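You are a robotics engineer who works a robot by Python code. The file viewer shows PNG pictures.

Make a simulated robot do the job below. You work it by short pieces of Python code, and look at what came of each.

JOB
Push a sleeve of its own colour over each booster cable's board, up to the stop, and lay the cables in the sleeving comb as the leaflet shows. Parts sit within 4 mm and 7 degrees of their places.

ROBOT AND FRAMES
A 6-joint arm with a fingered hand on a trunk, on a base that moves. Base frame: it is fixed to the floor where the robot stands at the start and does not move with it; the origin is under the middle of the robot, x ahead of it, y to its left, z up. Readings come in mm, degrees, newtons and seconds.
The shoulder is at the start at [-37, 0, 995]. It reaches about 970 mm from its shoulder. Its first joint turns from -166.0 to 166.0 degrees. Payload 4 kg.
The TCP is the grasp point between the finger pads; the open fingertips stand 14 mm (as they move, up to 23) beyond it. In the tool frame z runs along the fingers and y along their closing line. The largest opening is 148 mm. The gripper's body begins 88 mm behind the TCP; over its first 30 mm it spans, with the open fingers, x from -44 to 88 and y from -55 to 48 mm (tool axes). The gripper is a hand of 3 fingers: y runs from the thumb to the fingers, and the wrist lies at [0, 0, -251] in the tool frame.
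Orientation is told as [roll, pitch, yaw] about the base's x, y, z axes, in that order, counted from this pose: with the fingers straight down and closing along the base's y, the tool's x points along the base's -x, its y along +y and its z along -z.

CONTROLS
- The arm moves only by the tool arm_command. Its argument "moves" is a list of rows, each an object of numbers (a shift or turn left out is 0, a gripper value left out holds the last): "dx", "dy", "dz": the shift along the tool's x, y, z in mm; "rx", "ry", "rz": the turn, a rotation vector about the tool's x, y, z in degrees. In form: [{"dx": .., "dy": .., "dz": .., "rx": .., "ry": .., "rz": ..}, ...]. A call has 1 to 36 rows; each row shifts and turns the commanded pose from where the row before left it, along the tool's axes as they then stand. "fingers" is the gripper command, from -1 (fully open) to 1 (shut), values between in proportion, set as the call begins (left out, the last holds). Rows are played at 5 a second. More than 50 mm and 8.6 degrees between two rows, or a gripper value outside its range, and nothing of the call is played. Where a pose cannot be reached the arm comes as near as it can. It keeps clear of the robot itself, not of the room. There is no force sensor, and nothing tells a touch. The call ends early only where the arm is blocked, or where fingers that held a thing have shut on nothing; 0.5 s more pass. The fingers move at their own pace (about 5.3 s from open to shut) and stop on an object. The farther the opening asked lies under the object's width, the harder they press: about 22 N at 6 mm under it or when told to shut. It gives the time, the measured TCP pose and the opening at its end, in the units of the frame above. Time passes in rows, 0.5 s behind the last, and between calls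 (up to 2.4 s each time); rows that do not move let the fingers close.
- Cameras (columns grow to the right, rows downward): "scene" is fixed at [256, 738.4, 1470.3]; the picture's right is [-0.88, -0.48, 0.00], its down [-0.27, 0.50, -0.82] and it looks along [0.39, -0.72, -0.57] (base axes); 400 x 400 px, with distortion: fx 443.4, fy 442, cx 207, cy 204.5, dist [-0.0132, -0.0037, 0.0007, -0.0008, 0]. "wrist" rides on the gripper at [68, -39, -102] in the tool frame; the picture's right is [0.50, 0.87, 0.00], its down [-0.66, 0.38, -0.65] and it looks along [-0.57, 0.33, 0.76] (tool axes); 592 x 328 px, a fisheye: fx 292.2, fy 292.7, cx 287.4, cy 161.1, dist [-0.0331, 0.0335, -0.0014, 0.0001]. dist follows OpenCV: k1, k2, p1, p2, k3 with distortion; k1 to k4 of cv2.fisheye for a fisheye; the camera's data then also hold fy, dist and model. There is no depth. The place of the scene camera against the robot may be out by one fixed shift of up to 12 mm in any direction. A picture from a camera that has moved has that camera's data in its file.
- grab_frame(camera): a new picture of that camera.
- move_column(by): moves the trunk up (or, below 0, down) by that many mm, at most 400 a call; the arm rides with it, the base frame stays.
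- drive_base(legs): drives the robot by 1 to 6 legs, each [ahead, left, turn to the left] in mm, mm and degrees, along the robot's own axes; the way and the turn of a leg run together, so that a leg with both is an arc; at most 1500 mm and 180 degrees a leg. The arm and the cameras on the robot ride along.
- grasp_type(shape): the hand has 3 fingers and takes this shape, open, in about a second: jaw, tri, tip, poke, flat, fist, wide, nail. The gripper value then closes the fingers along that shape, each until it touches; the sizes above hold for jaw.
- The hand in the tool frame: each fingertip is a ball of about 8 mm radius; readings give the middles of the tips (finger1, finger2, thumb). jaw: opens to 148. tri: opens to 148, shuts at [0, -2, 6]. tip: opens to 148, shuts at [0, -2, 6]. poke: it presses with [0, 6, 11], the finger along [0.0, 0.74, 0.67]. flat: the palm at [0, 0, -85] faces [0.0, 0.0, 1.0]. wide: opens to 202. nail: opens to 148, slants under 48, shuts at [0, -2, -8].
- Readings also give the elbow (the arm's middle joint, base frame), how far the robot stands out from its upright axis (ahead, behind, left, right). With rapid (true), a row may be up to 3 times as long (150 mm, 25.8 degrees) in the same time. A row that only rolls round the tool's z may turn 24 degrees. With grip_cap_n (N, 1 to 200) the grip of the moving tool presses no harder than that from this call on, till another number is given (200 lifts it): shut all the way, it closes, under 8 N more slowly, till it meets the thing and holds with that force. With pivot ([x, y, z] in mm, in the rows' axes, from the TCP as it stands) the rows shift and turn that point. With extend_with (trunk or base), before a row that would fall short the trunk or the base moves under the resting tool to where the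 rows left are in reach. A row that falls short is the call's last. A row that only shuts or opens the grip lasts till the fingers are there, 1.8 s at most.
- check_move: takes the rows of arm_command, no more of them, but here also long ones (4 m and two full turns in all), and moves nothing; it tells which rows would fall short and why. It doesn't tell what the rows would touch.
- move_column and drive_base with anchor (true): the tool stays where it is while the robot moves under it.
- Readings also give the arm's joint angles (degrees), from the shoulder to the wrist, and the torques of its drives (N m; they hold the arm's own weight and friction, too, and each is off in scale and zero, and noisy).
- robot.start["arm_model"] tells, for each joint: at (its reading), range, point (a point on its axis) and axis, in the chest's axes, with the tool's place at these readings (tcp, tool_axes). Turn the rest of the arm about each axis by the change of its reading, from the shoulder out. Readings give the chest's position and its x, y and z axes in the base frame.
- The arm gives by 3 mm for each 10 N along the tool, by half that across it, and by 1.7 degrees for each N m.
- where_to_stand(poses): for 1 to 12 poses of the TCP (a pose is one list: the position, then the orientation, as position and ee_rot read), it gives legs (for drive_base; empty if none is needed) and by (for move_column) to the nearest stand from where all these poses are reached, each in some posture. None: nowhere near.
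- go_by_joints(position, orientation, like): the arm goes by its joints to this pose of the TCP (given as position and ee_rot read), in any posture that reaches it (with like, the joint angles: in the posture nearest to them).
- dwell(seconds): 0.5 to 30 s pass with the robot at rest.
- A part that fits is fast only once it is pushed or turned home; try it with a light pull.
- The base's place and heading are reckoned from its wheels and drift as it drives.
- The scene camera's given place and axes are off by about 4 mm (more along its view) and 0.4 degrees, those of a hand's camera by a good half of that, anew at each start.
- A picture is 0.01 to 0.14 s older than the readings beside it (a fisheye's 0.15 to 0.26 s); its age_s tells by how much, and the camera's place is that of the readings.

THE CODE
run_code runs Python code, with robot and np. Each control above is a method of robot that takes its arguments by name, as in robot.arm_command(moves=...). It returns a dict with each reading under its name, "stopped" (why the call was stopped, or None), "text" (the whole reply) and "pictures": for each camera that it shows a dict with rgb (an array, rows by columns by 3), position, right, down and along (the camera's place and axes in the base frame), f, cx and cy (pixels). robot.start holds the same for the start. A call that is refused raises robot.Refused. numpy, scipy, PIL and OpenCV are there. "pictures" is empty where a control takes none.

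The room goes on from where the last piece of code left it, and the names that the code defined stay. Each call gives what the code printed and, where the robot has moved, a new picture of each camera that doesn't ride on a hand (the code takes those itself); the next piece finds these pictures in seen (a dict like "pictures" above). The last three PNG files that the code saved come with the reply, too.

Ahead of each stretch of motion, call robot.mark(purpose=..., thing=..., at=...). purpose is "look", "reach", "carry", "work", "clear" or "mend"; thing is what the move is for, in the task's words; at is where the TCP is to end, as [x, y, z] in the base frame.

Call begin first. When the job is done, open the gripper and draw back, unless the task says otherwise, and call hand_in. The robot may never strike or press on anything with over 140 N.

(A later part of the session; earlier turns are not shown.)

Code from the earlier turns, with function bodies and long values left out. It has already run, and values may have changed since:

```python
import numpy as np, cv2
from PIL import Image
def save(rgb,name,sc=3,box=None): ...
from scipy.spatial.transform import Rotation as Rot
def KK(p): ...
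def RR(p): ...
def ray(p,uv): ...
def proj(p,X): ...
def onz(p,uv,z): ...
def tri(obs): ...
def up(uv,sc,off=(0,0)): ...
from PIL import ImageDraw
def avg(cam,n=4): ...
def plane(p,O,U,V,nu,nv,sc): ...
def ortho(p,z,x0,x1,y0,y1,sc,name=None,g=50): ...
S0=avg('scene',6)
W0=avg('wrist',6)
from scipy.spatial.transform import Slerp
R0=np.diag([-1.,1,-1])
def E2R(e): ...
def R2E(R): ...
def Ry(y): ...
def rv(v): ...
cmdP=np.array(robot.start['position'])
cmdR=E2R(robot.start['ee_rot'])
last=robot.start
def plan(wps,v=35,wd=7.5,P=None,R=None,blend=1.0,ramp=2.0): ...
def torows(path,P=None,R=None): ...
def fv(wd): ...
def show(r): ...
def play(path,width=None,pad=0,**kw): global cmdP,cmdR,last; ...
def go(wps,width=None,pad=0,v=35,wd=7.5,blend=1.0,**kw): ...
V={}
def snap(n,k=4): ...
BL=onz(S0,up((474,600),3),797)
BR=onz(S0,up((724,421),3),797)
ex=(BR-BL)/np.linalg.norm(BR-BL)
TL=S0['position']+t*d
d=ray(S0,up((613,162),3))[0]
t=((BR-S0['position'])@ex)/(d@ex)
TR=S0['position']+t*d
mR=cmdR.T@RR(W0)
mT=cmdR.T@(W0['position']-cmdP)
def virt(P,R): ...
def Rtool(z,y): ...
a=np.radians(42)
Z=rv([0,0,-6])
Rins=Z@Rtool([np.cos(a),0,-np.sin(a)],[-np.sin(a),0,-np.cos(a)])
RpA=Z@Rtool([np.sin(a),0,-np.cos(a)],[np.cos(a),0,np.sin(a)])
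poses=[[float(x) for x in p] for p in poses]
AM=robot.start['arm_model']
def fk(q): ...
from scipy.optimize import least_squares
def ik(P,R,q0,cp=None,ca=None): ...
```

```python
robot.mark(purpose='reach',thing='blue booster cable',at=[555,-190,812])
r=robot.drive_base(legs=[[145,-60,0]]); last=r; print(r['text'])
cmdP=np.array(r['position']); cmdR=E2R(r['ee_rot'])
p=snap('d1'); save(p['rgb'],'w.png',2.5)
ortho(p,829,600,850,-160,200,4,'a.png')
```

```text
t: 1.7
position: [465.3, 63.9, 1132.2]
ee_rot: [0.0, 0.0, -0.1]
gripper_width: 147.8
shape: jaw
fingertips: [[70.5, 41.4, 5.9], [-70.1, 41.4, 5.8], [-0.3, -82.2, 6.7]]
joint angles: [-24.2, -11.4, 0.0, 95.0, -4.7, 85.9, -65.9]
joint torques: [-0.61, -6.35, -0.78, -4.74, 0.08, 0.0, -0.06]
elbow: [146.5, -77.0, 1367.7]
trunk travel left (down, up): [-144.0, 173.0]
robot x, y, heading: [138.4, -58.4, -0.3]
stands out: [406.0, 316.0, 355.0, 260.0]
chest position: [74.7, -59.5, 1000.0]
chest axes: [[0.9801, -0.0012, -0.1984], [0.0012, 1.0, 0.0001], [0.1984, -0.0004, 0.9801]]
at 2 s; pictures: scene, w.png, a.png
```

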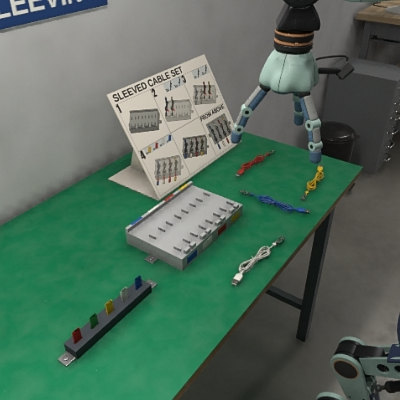

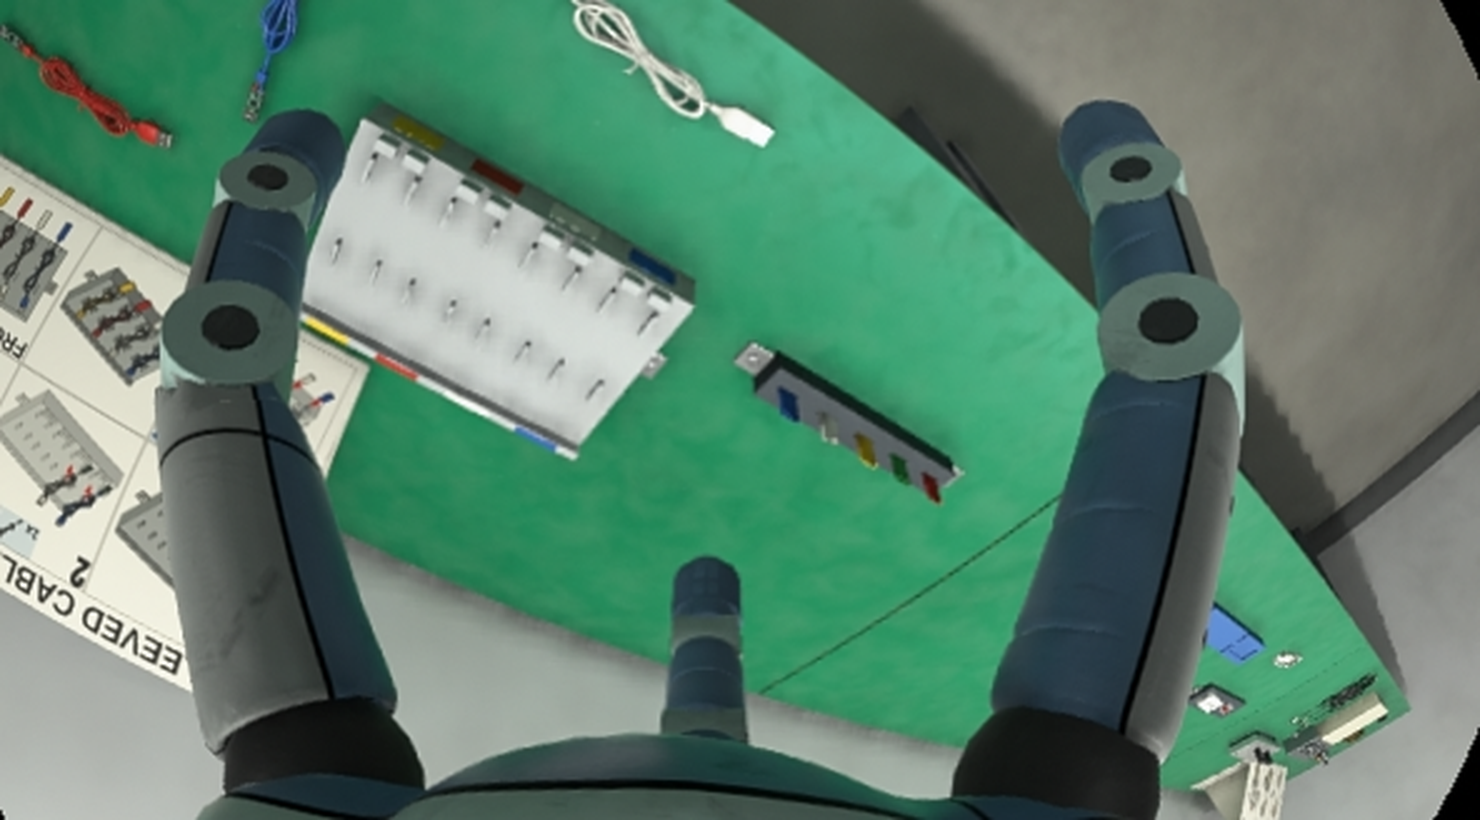

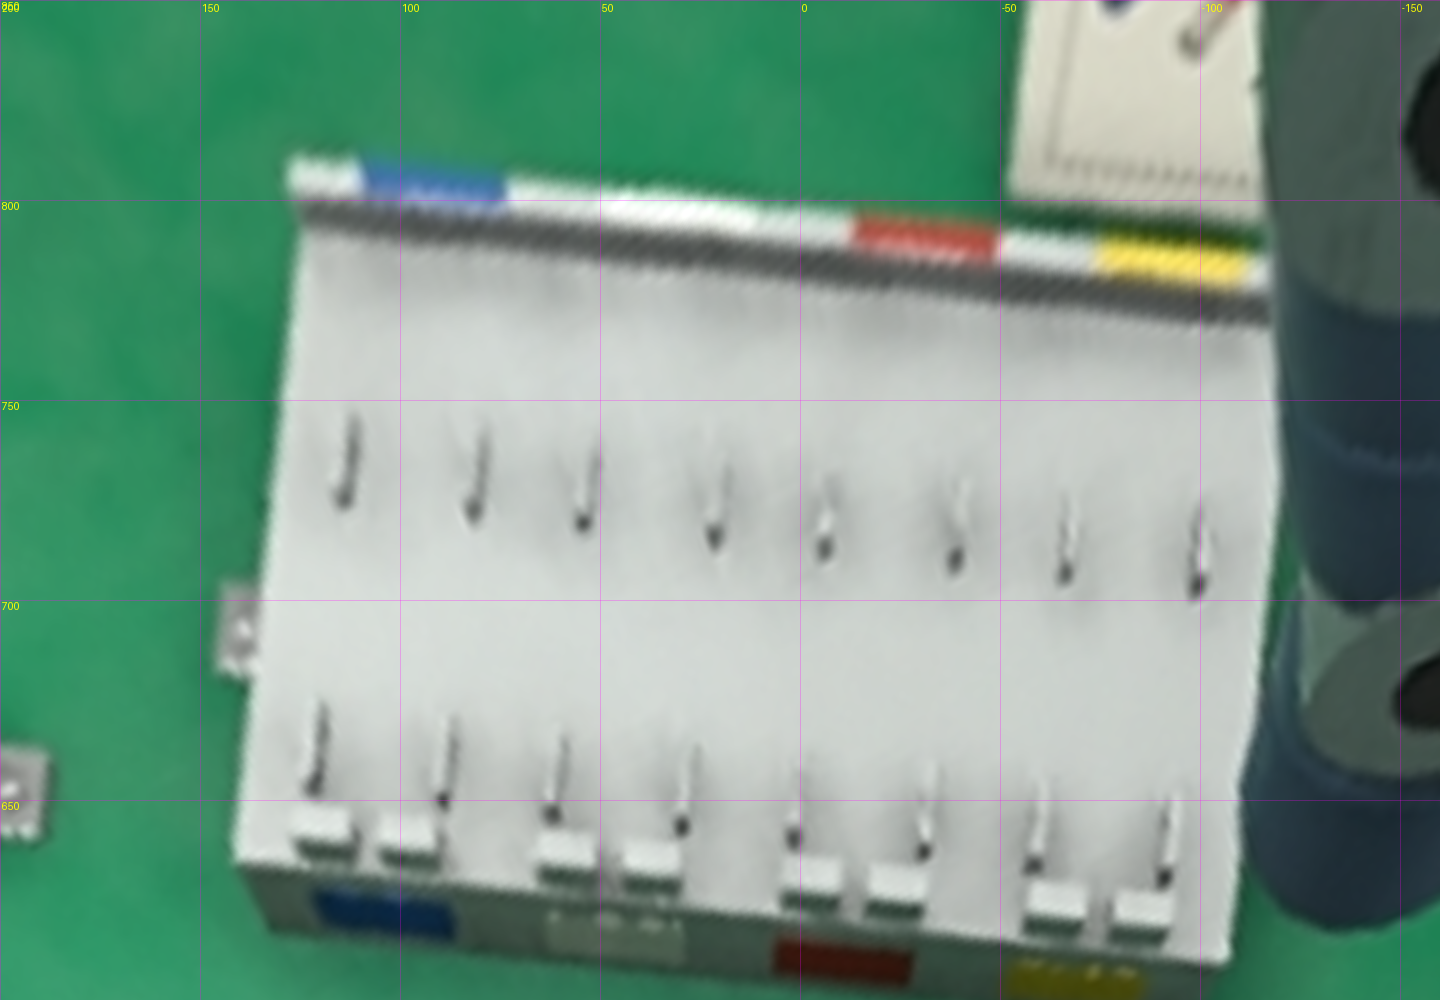

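```python
S1=avg('scene'); S1['last']=last
go([([552,-180,985],Ry(-1))],width=56,v=25)
p=snap('b1'); save(p['rgb'],'w.png',2.5)
ey=(TL-BL)/np.linalg.norm(TL-BL)
Image.fromarray(plane(p,TL-ex*20+ey*10+[-14,5,0],ex,-ey,480,330,3.2)).save('a.png')
ortho(p,802,470,730,-330,-60,4,'b.png')
```

```text
14 rows
t 4.9 pos [550.4, -180.7, 982.2] rot [0.2, 0.0, -1.0] w 56.6 stopped None
 tips [[31.3, 18.4, 5.8], [-31.6, 18.4, 6.4], [-0.6, -36.6, 5.9]] q [17.2, 4.1, 0.0, 100.1, 3.9, 65.1, -107.6] tau [-0.12, -10.83, -0.6, -4.62, -0.06, -0.08, 0.03]
 err [-1.6 -0.7 -2.8] [ 0.2 -0.  -0. ] chest [74.9, -59.6, 1000.0] [138.9, -58.6, -0.3]
at 5 s; pictures: scene, w.png, a.png, b.png
```

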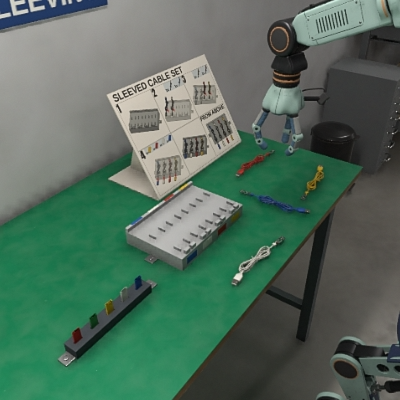

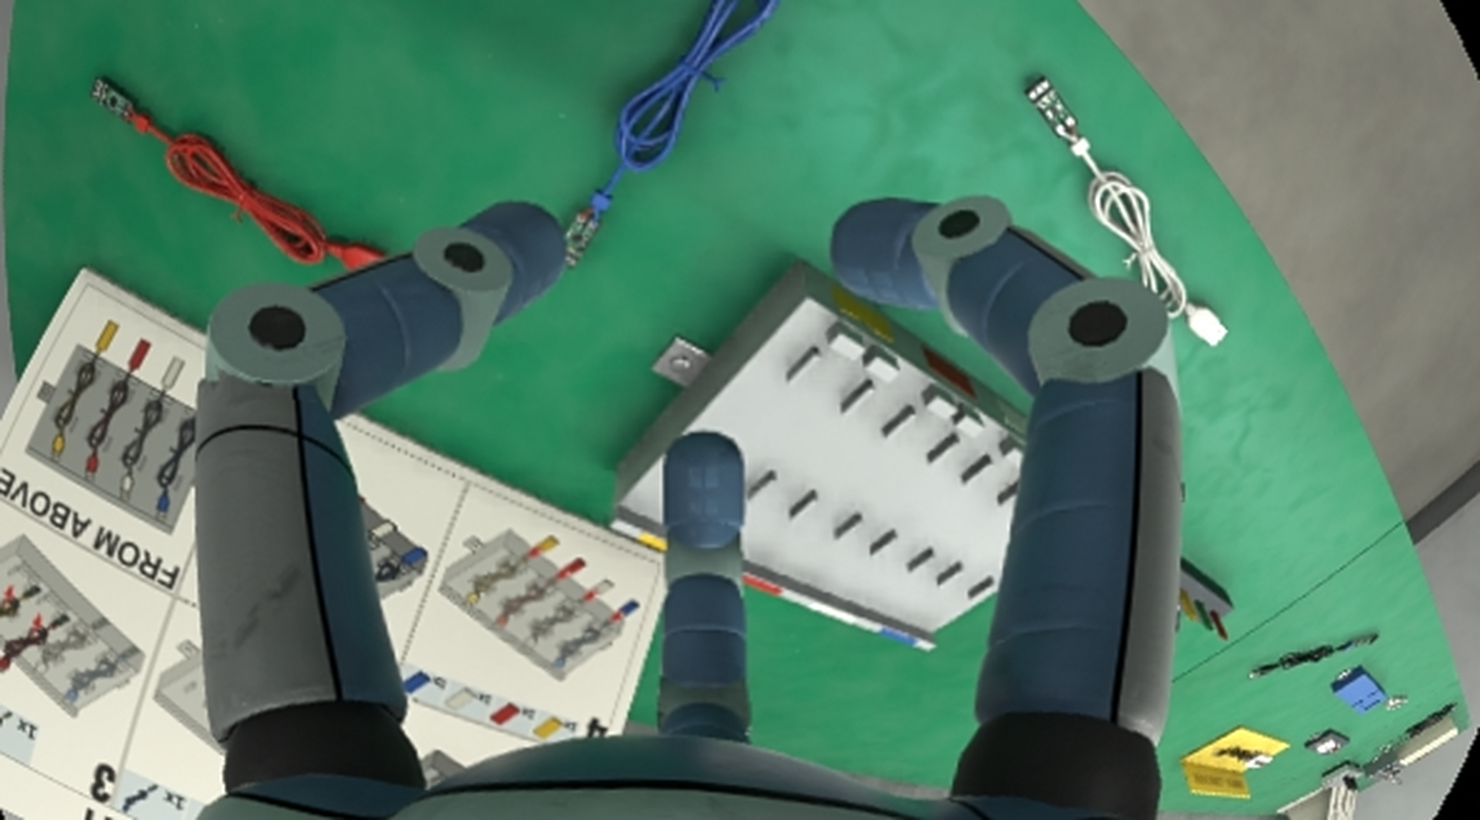

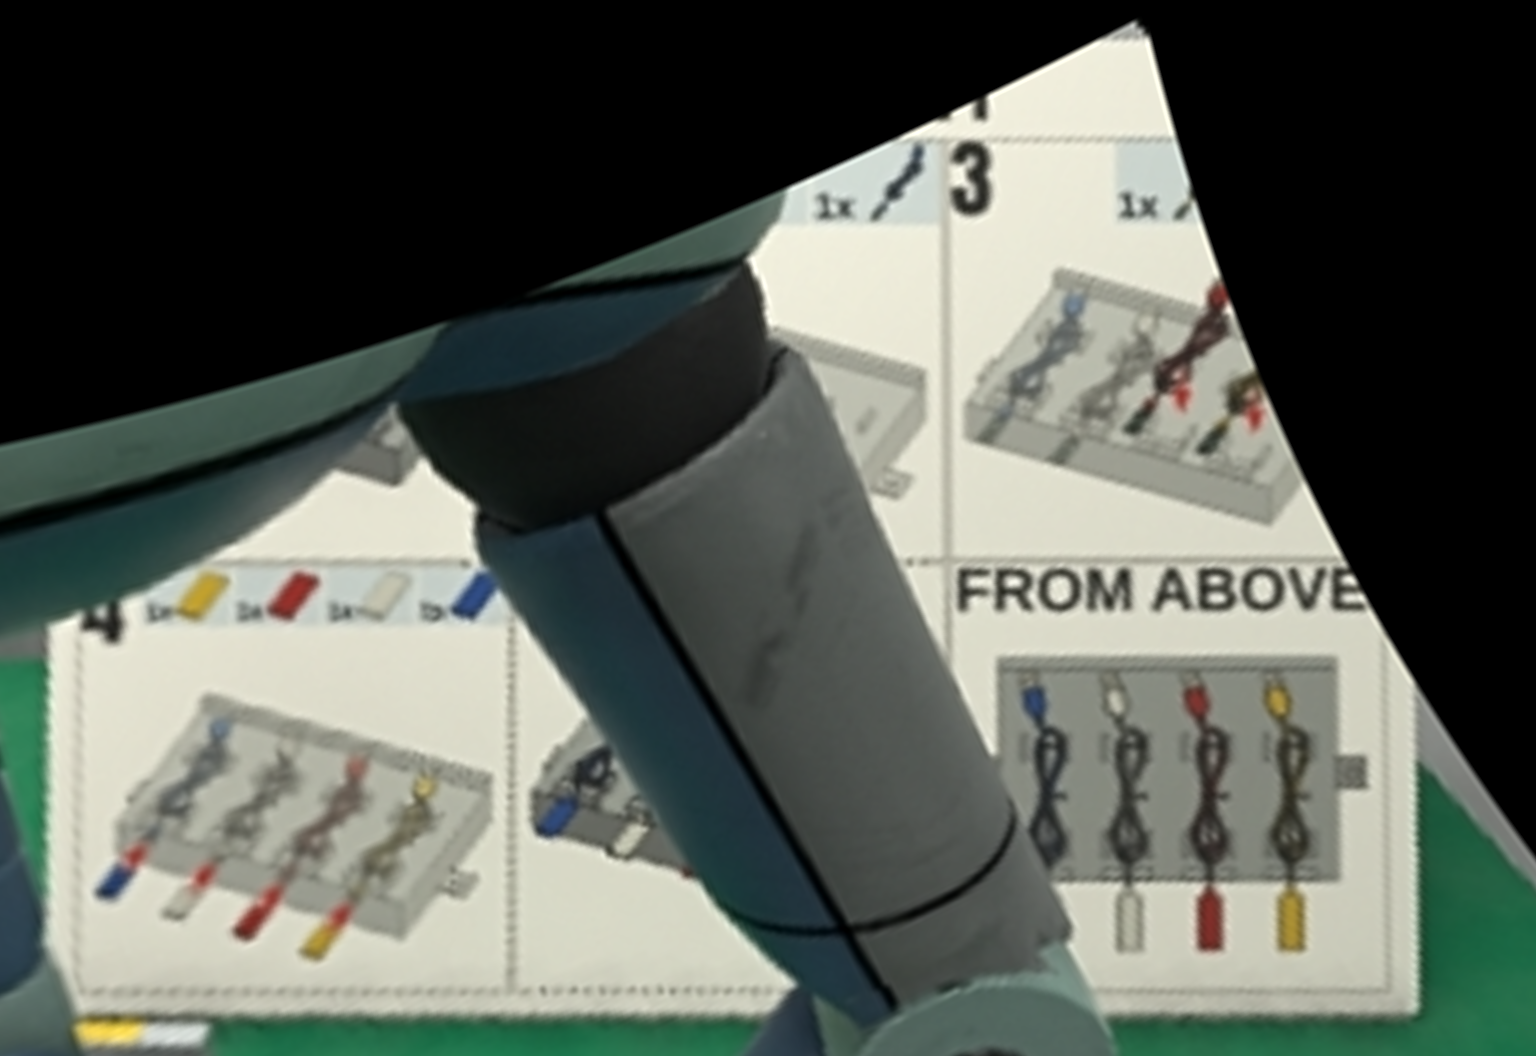

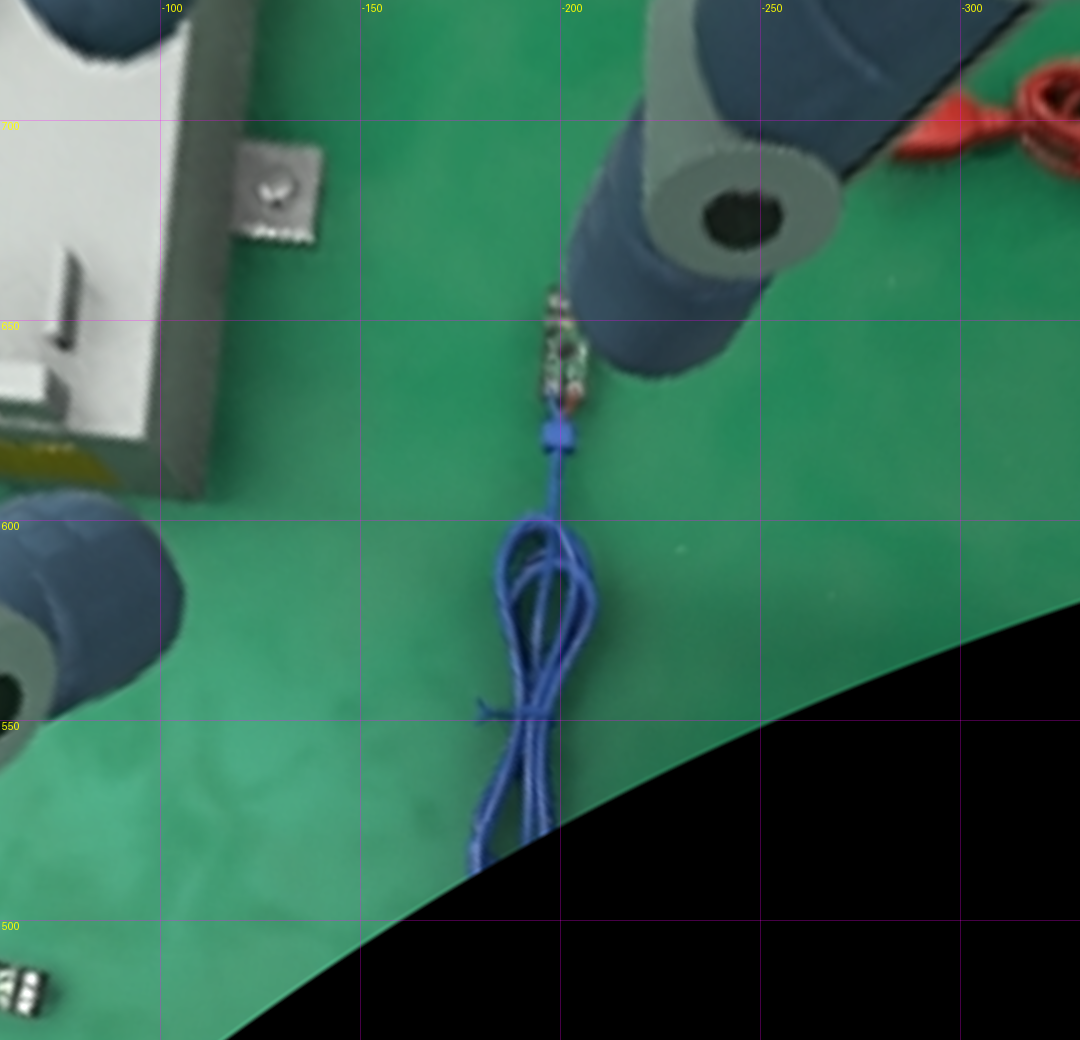

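```python
S2=avg('scene'); S2['last']=last
go([([553,-191,862],Ry(-3))],v=25)
p=snap('b2'); save(p['rgb'],'w.png',2.5)
def side(ims,name):
    W=sum(i.width for i in ims);H=max(i.height for i in ims);o=Image.new('RGB',(W,H));x=0
    for i in ims:o.paste(i,(x,0));x+=i.width
    o.save(name)
side([ortho(V[k],802,450,710,-230,-100,4,g=10) for k in('start','b1','b2')],'b.png')
```

```text
7 rows
t 6.8 pos [553.6, -191.5, 860.2] rot [0.0, 0.1, -2.6] w 56.7 stopped None
 tips [[31.3, 18.4, 5.8], [-31.6, 18.4, 6.4], [-0.6, -36.6, 5.9]] q [17.5, 13.6, 0.0, 108.7, 4.7, 47.1, -107.7] tau [-0.17, -11.63, -0.7, -4.26, -0.07, -0.1, 0.0]
 err [ 0.6 -0.5 -1.8] [0.  0.1 0.4] chest [74.9, -59.6, 1000.0] [138.9, -58.6, -0.3]
at 7 s; pictures: scene, w.png, b.png
```

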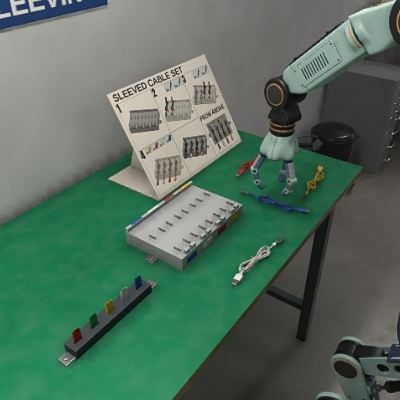

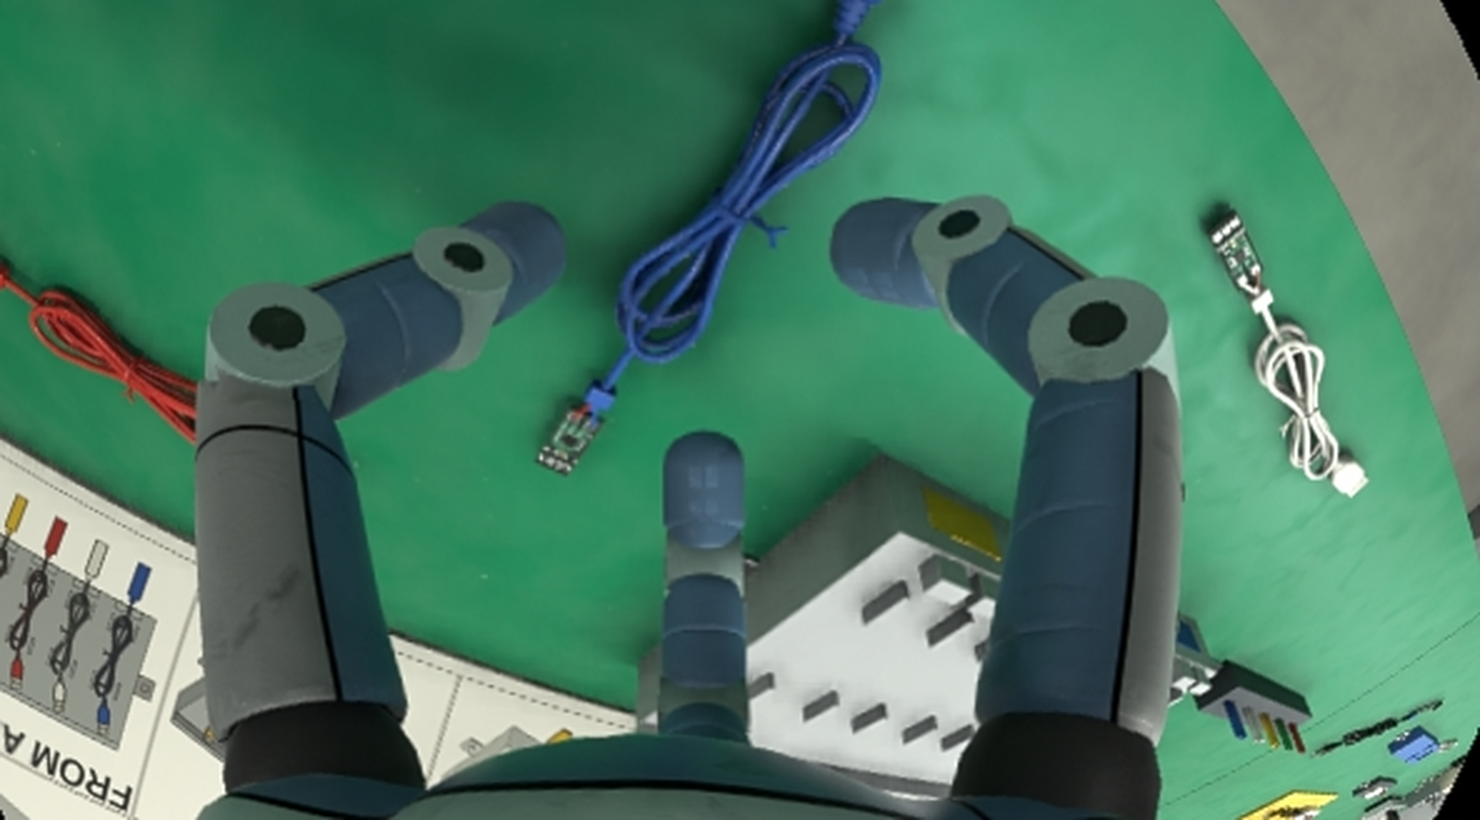

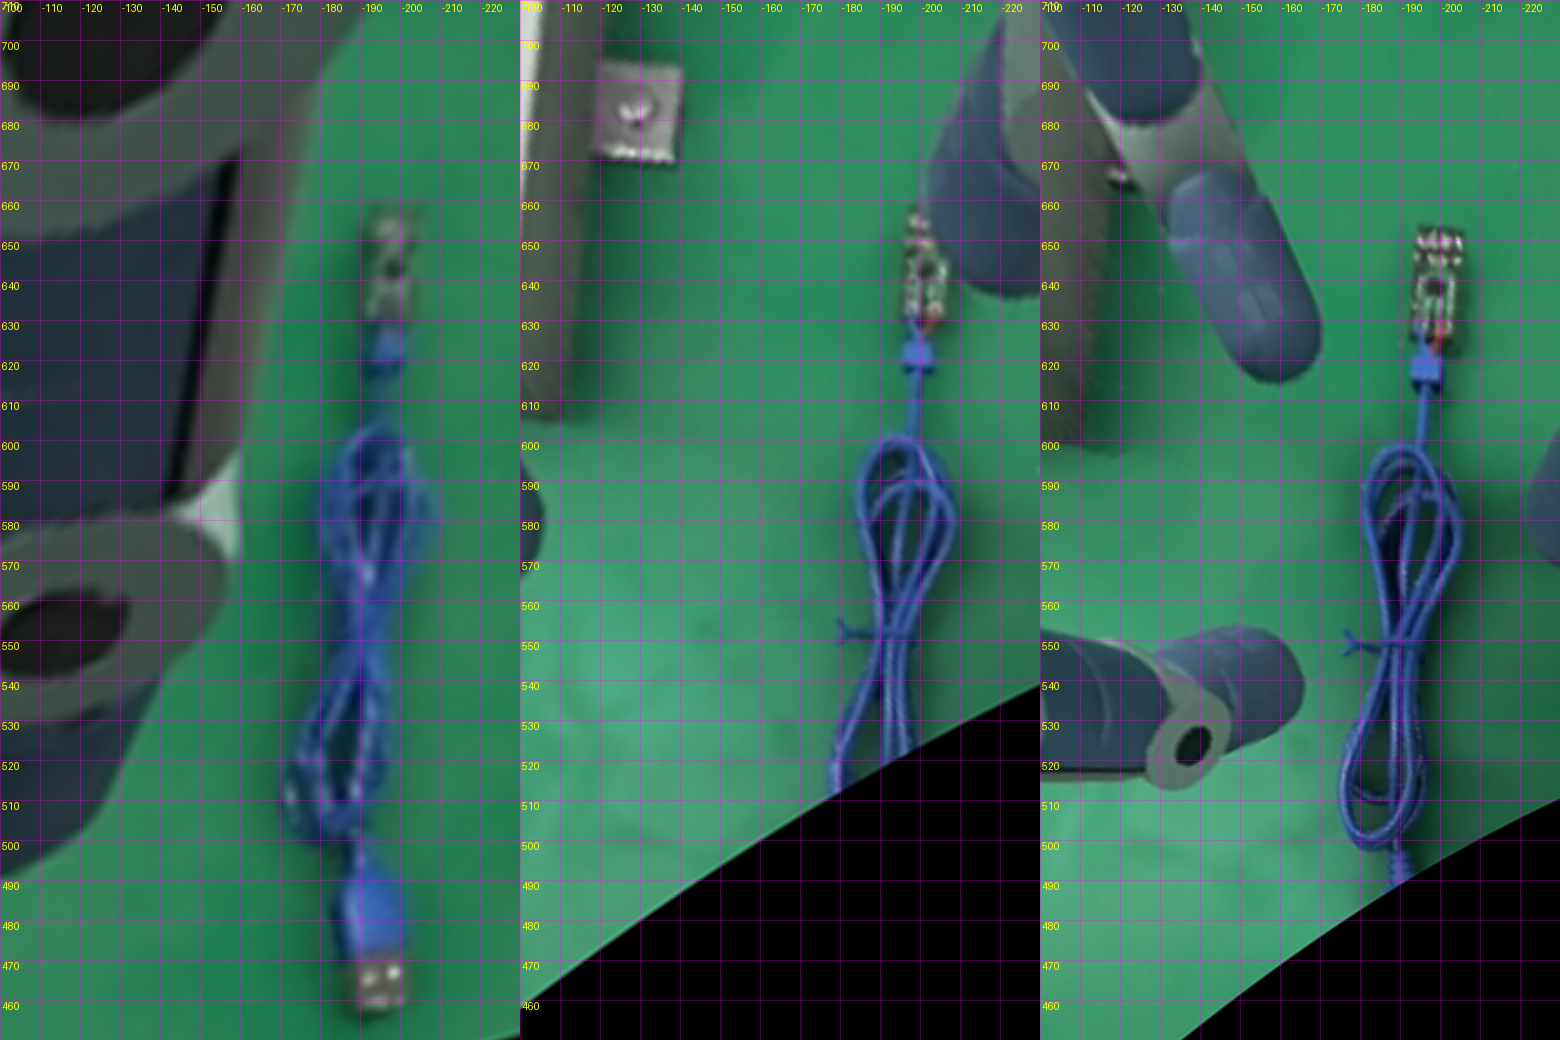

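```python
def toolcam(p,T=None,M=None):
    q=dict(p); q['position']=np.array(mT if T is None else T); q['right'],q['down'],q['along']=(mR if M is None else M).T; return q
def ball(cam,c,r,n=60):
    d=np.array(c)-cam['position'];L=np.linalg.norm(d);d/=L;a=np.cross(d,RR(cam)[:,1]);a/=np.linalg.norm(a);b=np.cross(d,a);t=np.linspace(0,2*np.pi,n)
    s=r/L;return cam['position']+L*(np.sqrt(1-s*s)*d+s*(np.cos(t)[:,None]*a+np.sin(t)[:,None]*b))
def over(p,lines=(),pts=(),box=None,sc=4,name=None,grid=0,gam=1):
    rgb=p['rgb'] if gam==1 else (255*(p['rgb']/255.)**gam).astype(np.uint8)
    im=Image.fromarray(rgb); box=box or (0,0,im.width,im.height); im=im.crop(box); im=im.resize((int(im.width*sc),int(im.height*sc)),Image.BICUBIC); d=ImageDraw.Draw(im,'RGBA')
    f=lambda uv:(uv-np.array(box[:2])+.5)*sc-.5
    if grid:
        for x in range(-(-box[0]//grid)*grid,box[2],grid): X=f(np.array([x,0]))[0]; d.line([(X,0),(X,8)],fill=(255,255,0,255)); d.text((X+2,8),str(x),fill=(255,255,0,255))
        for y in range(-(-box[1]//grid)*grid,box[3],grid): Y=f(np.array([0,y]))[1]; d.line([(0,Y),(8,Y)],fill=(255,255,0,255)); d.text((10,Y),str(y),fill=(255,255,0,255))
    for l in lines: d.line([tuple(x) for x in f(proj(p,l))],fill=(255,0,255,200))
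    for x in pts:
        u=f(proj(p,x))[0]; d.ellipse([u[0]-2,u[1]-2,u[0]+2,u[1]+2],outline=(255,255,0,255))
    if name: im.save(name)
    return im
print(V['b2']['R'].T@(V['b2']['position']-V['b2']['P']),V['b1']['R'].T@(V['b1']['position']-V['b1']['P']))
c=toolcam(V['b2']); over(c,[ball(c,t,8) for t in c['tips']],box=(160,60,420,240),sc=6,name='a.png')
c=toolcam(V['start']); over(c,[ball(c,t,8) for t in c['tips']],box=(70,20,500,270),sc=3.6,name='b.png')
```

```text
[  70.34  -39.82 -101.58] [  66.61  -39.91 -102.84]
at 7 s; pictures: a.png, b.png
```

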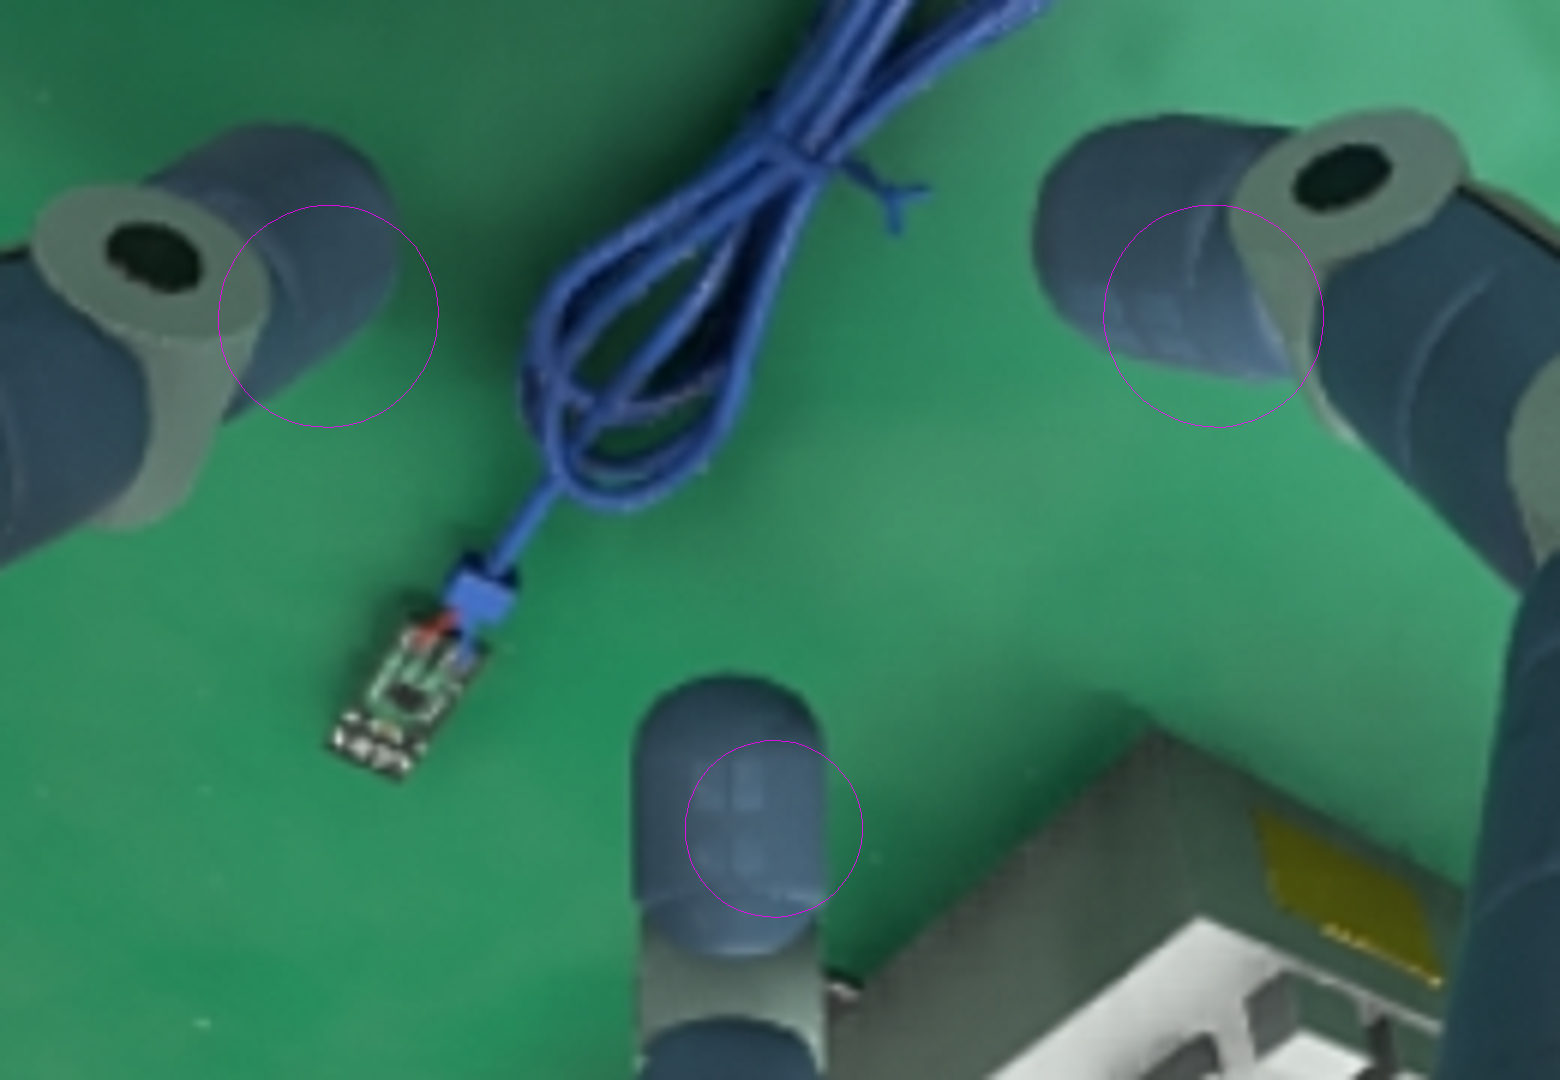

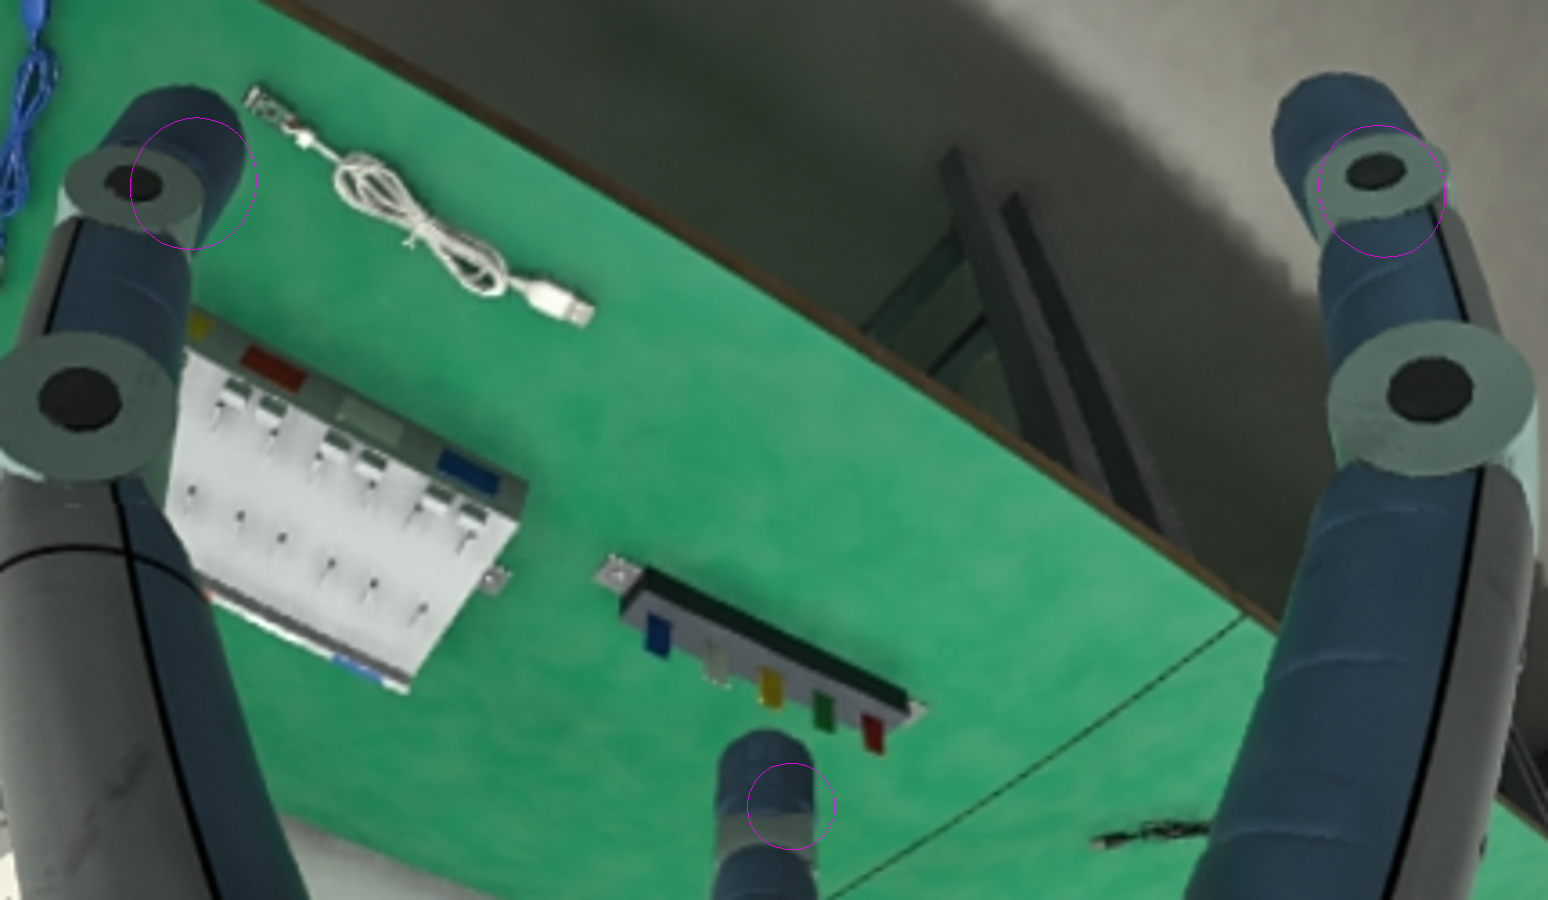

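```python
for k,p in V.items():
    M=p['R'].T@RR(p); C=np.array(last['chest axes']).T
    cp=np.array(robot.start['chest position'] if k=='start' else last['chest position'])
    a,b=fk(p['q'])
    print(k,p['R'].T@(p['position']-p['P']),np.degrees(Rot.from_matrix(M@mR.T).as_rotvec()),'fk',cp+C@a-p['P'],R2E(C@b),R2E(p['R']))
tipobs=[([31.5,18.2,6],up((1152,236),6,(160,60))),([-31.5,18.2,6],up((728,768),6,(160,60))),([0,-36.4,6],up((282,240),6,(160,60))),
 ([70.9,41,6],up((1338,140),3.6,(70,20))),([-70.9,41,6],up((765,777),3.6,(70,20))),([0,-81.9,6],up((180,153),3.6,(70,20)))]
mR0=mR.copy(); mT0=np.array([68,-39.3,-102.])
def f(x):
    c=toolcam(W0,mT0+x[:3],rv(x[3:])@mR0)
    return np.r_[np.concatenate([proj(c,X)[0]-u for X,u in tipobs]),x[:3]/2.5,x[3:]/.3]
o=least_squares(f,np.zeros(6));print(o.x,o.fun)
mT=mT0+o.x[:3]; mR=rv(o.x[3:])@mR0
over(V['b1'],box=(235,90,420,270),sc=7,name='a.png',grid=10)
over(V['b2'],box=(285,170,410,320),sc=8,name='b.png',grid=10)
over(V['d1'],box=(110,30,325,195),sc=7,name='c.png',grid=10)
```

```text
start [ 70.3 -41.1 -99.9] [0. 0. 0.] fk [-0.49 -1.08 -0.83] [-0.   -0.07 -0.06] [0. 0. 0.]
d1 [  69.03  -39.72 -101.5 ] [ 0.01 -0.11 -0.02] fk [-0.79  0.02 -1.63] [-0.   -0.07 -0.06] [ 0.   0.  -0.1]
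b1 [  66.61  -39.91 -102.84] [-0.12  0.11  0.03] fk [0.2  0.52 0.13] [ 0.22  0.12 -1.  ] [ 0.2  0.  -1. ]
b2 [  70.34  -39.82 -101.58] [-0.13  0.05  0.14] fk [-1.32  0.15 -1.1 ] [ 0.08  0.2  -2.76] [ 0.   0.1 -2.6]
[ 1.51  3.31 -2.99 -0.1   0.13  0.12] [-0.53  0.1  -0.11 -0.11  0.88  0.41  0.57  0.34  0.02 -0.34 -0.7  -0.49  0.6   1.33 -1.2  -0.34  0.44  0.41]
at 7 s; pictures: a.png, b.png, c.png
```

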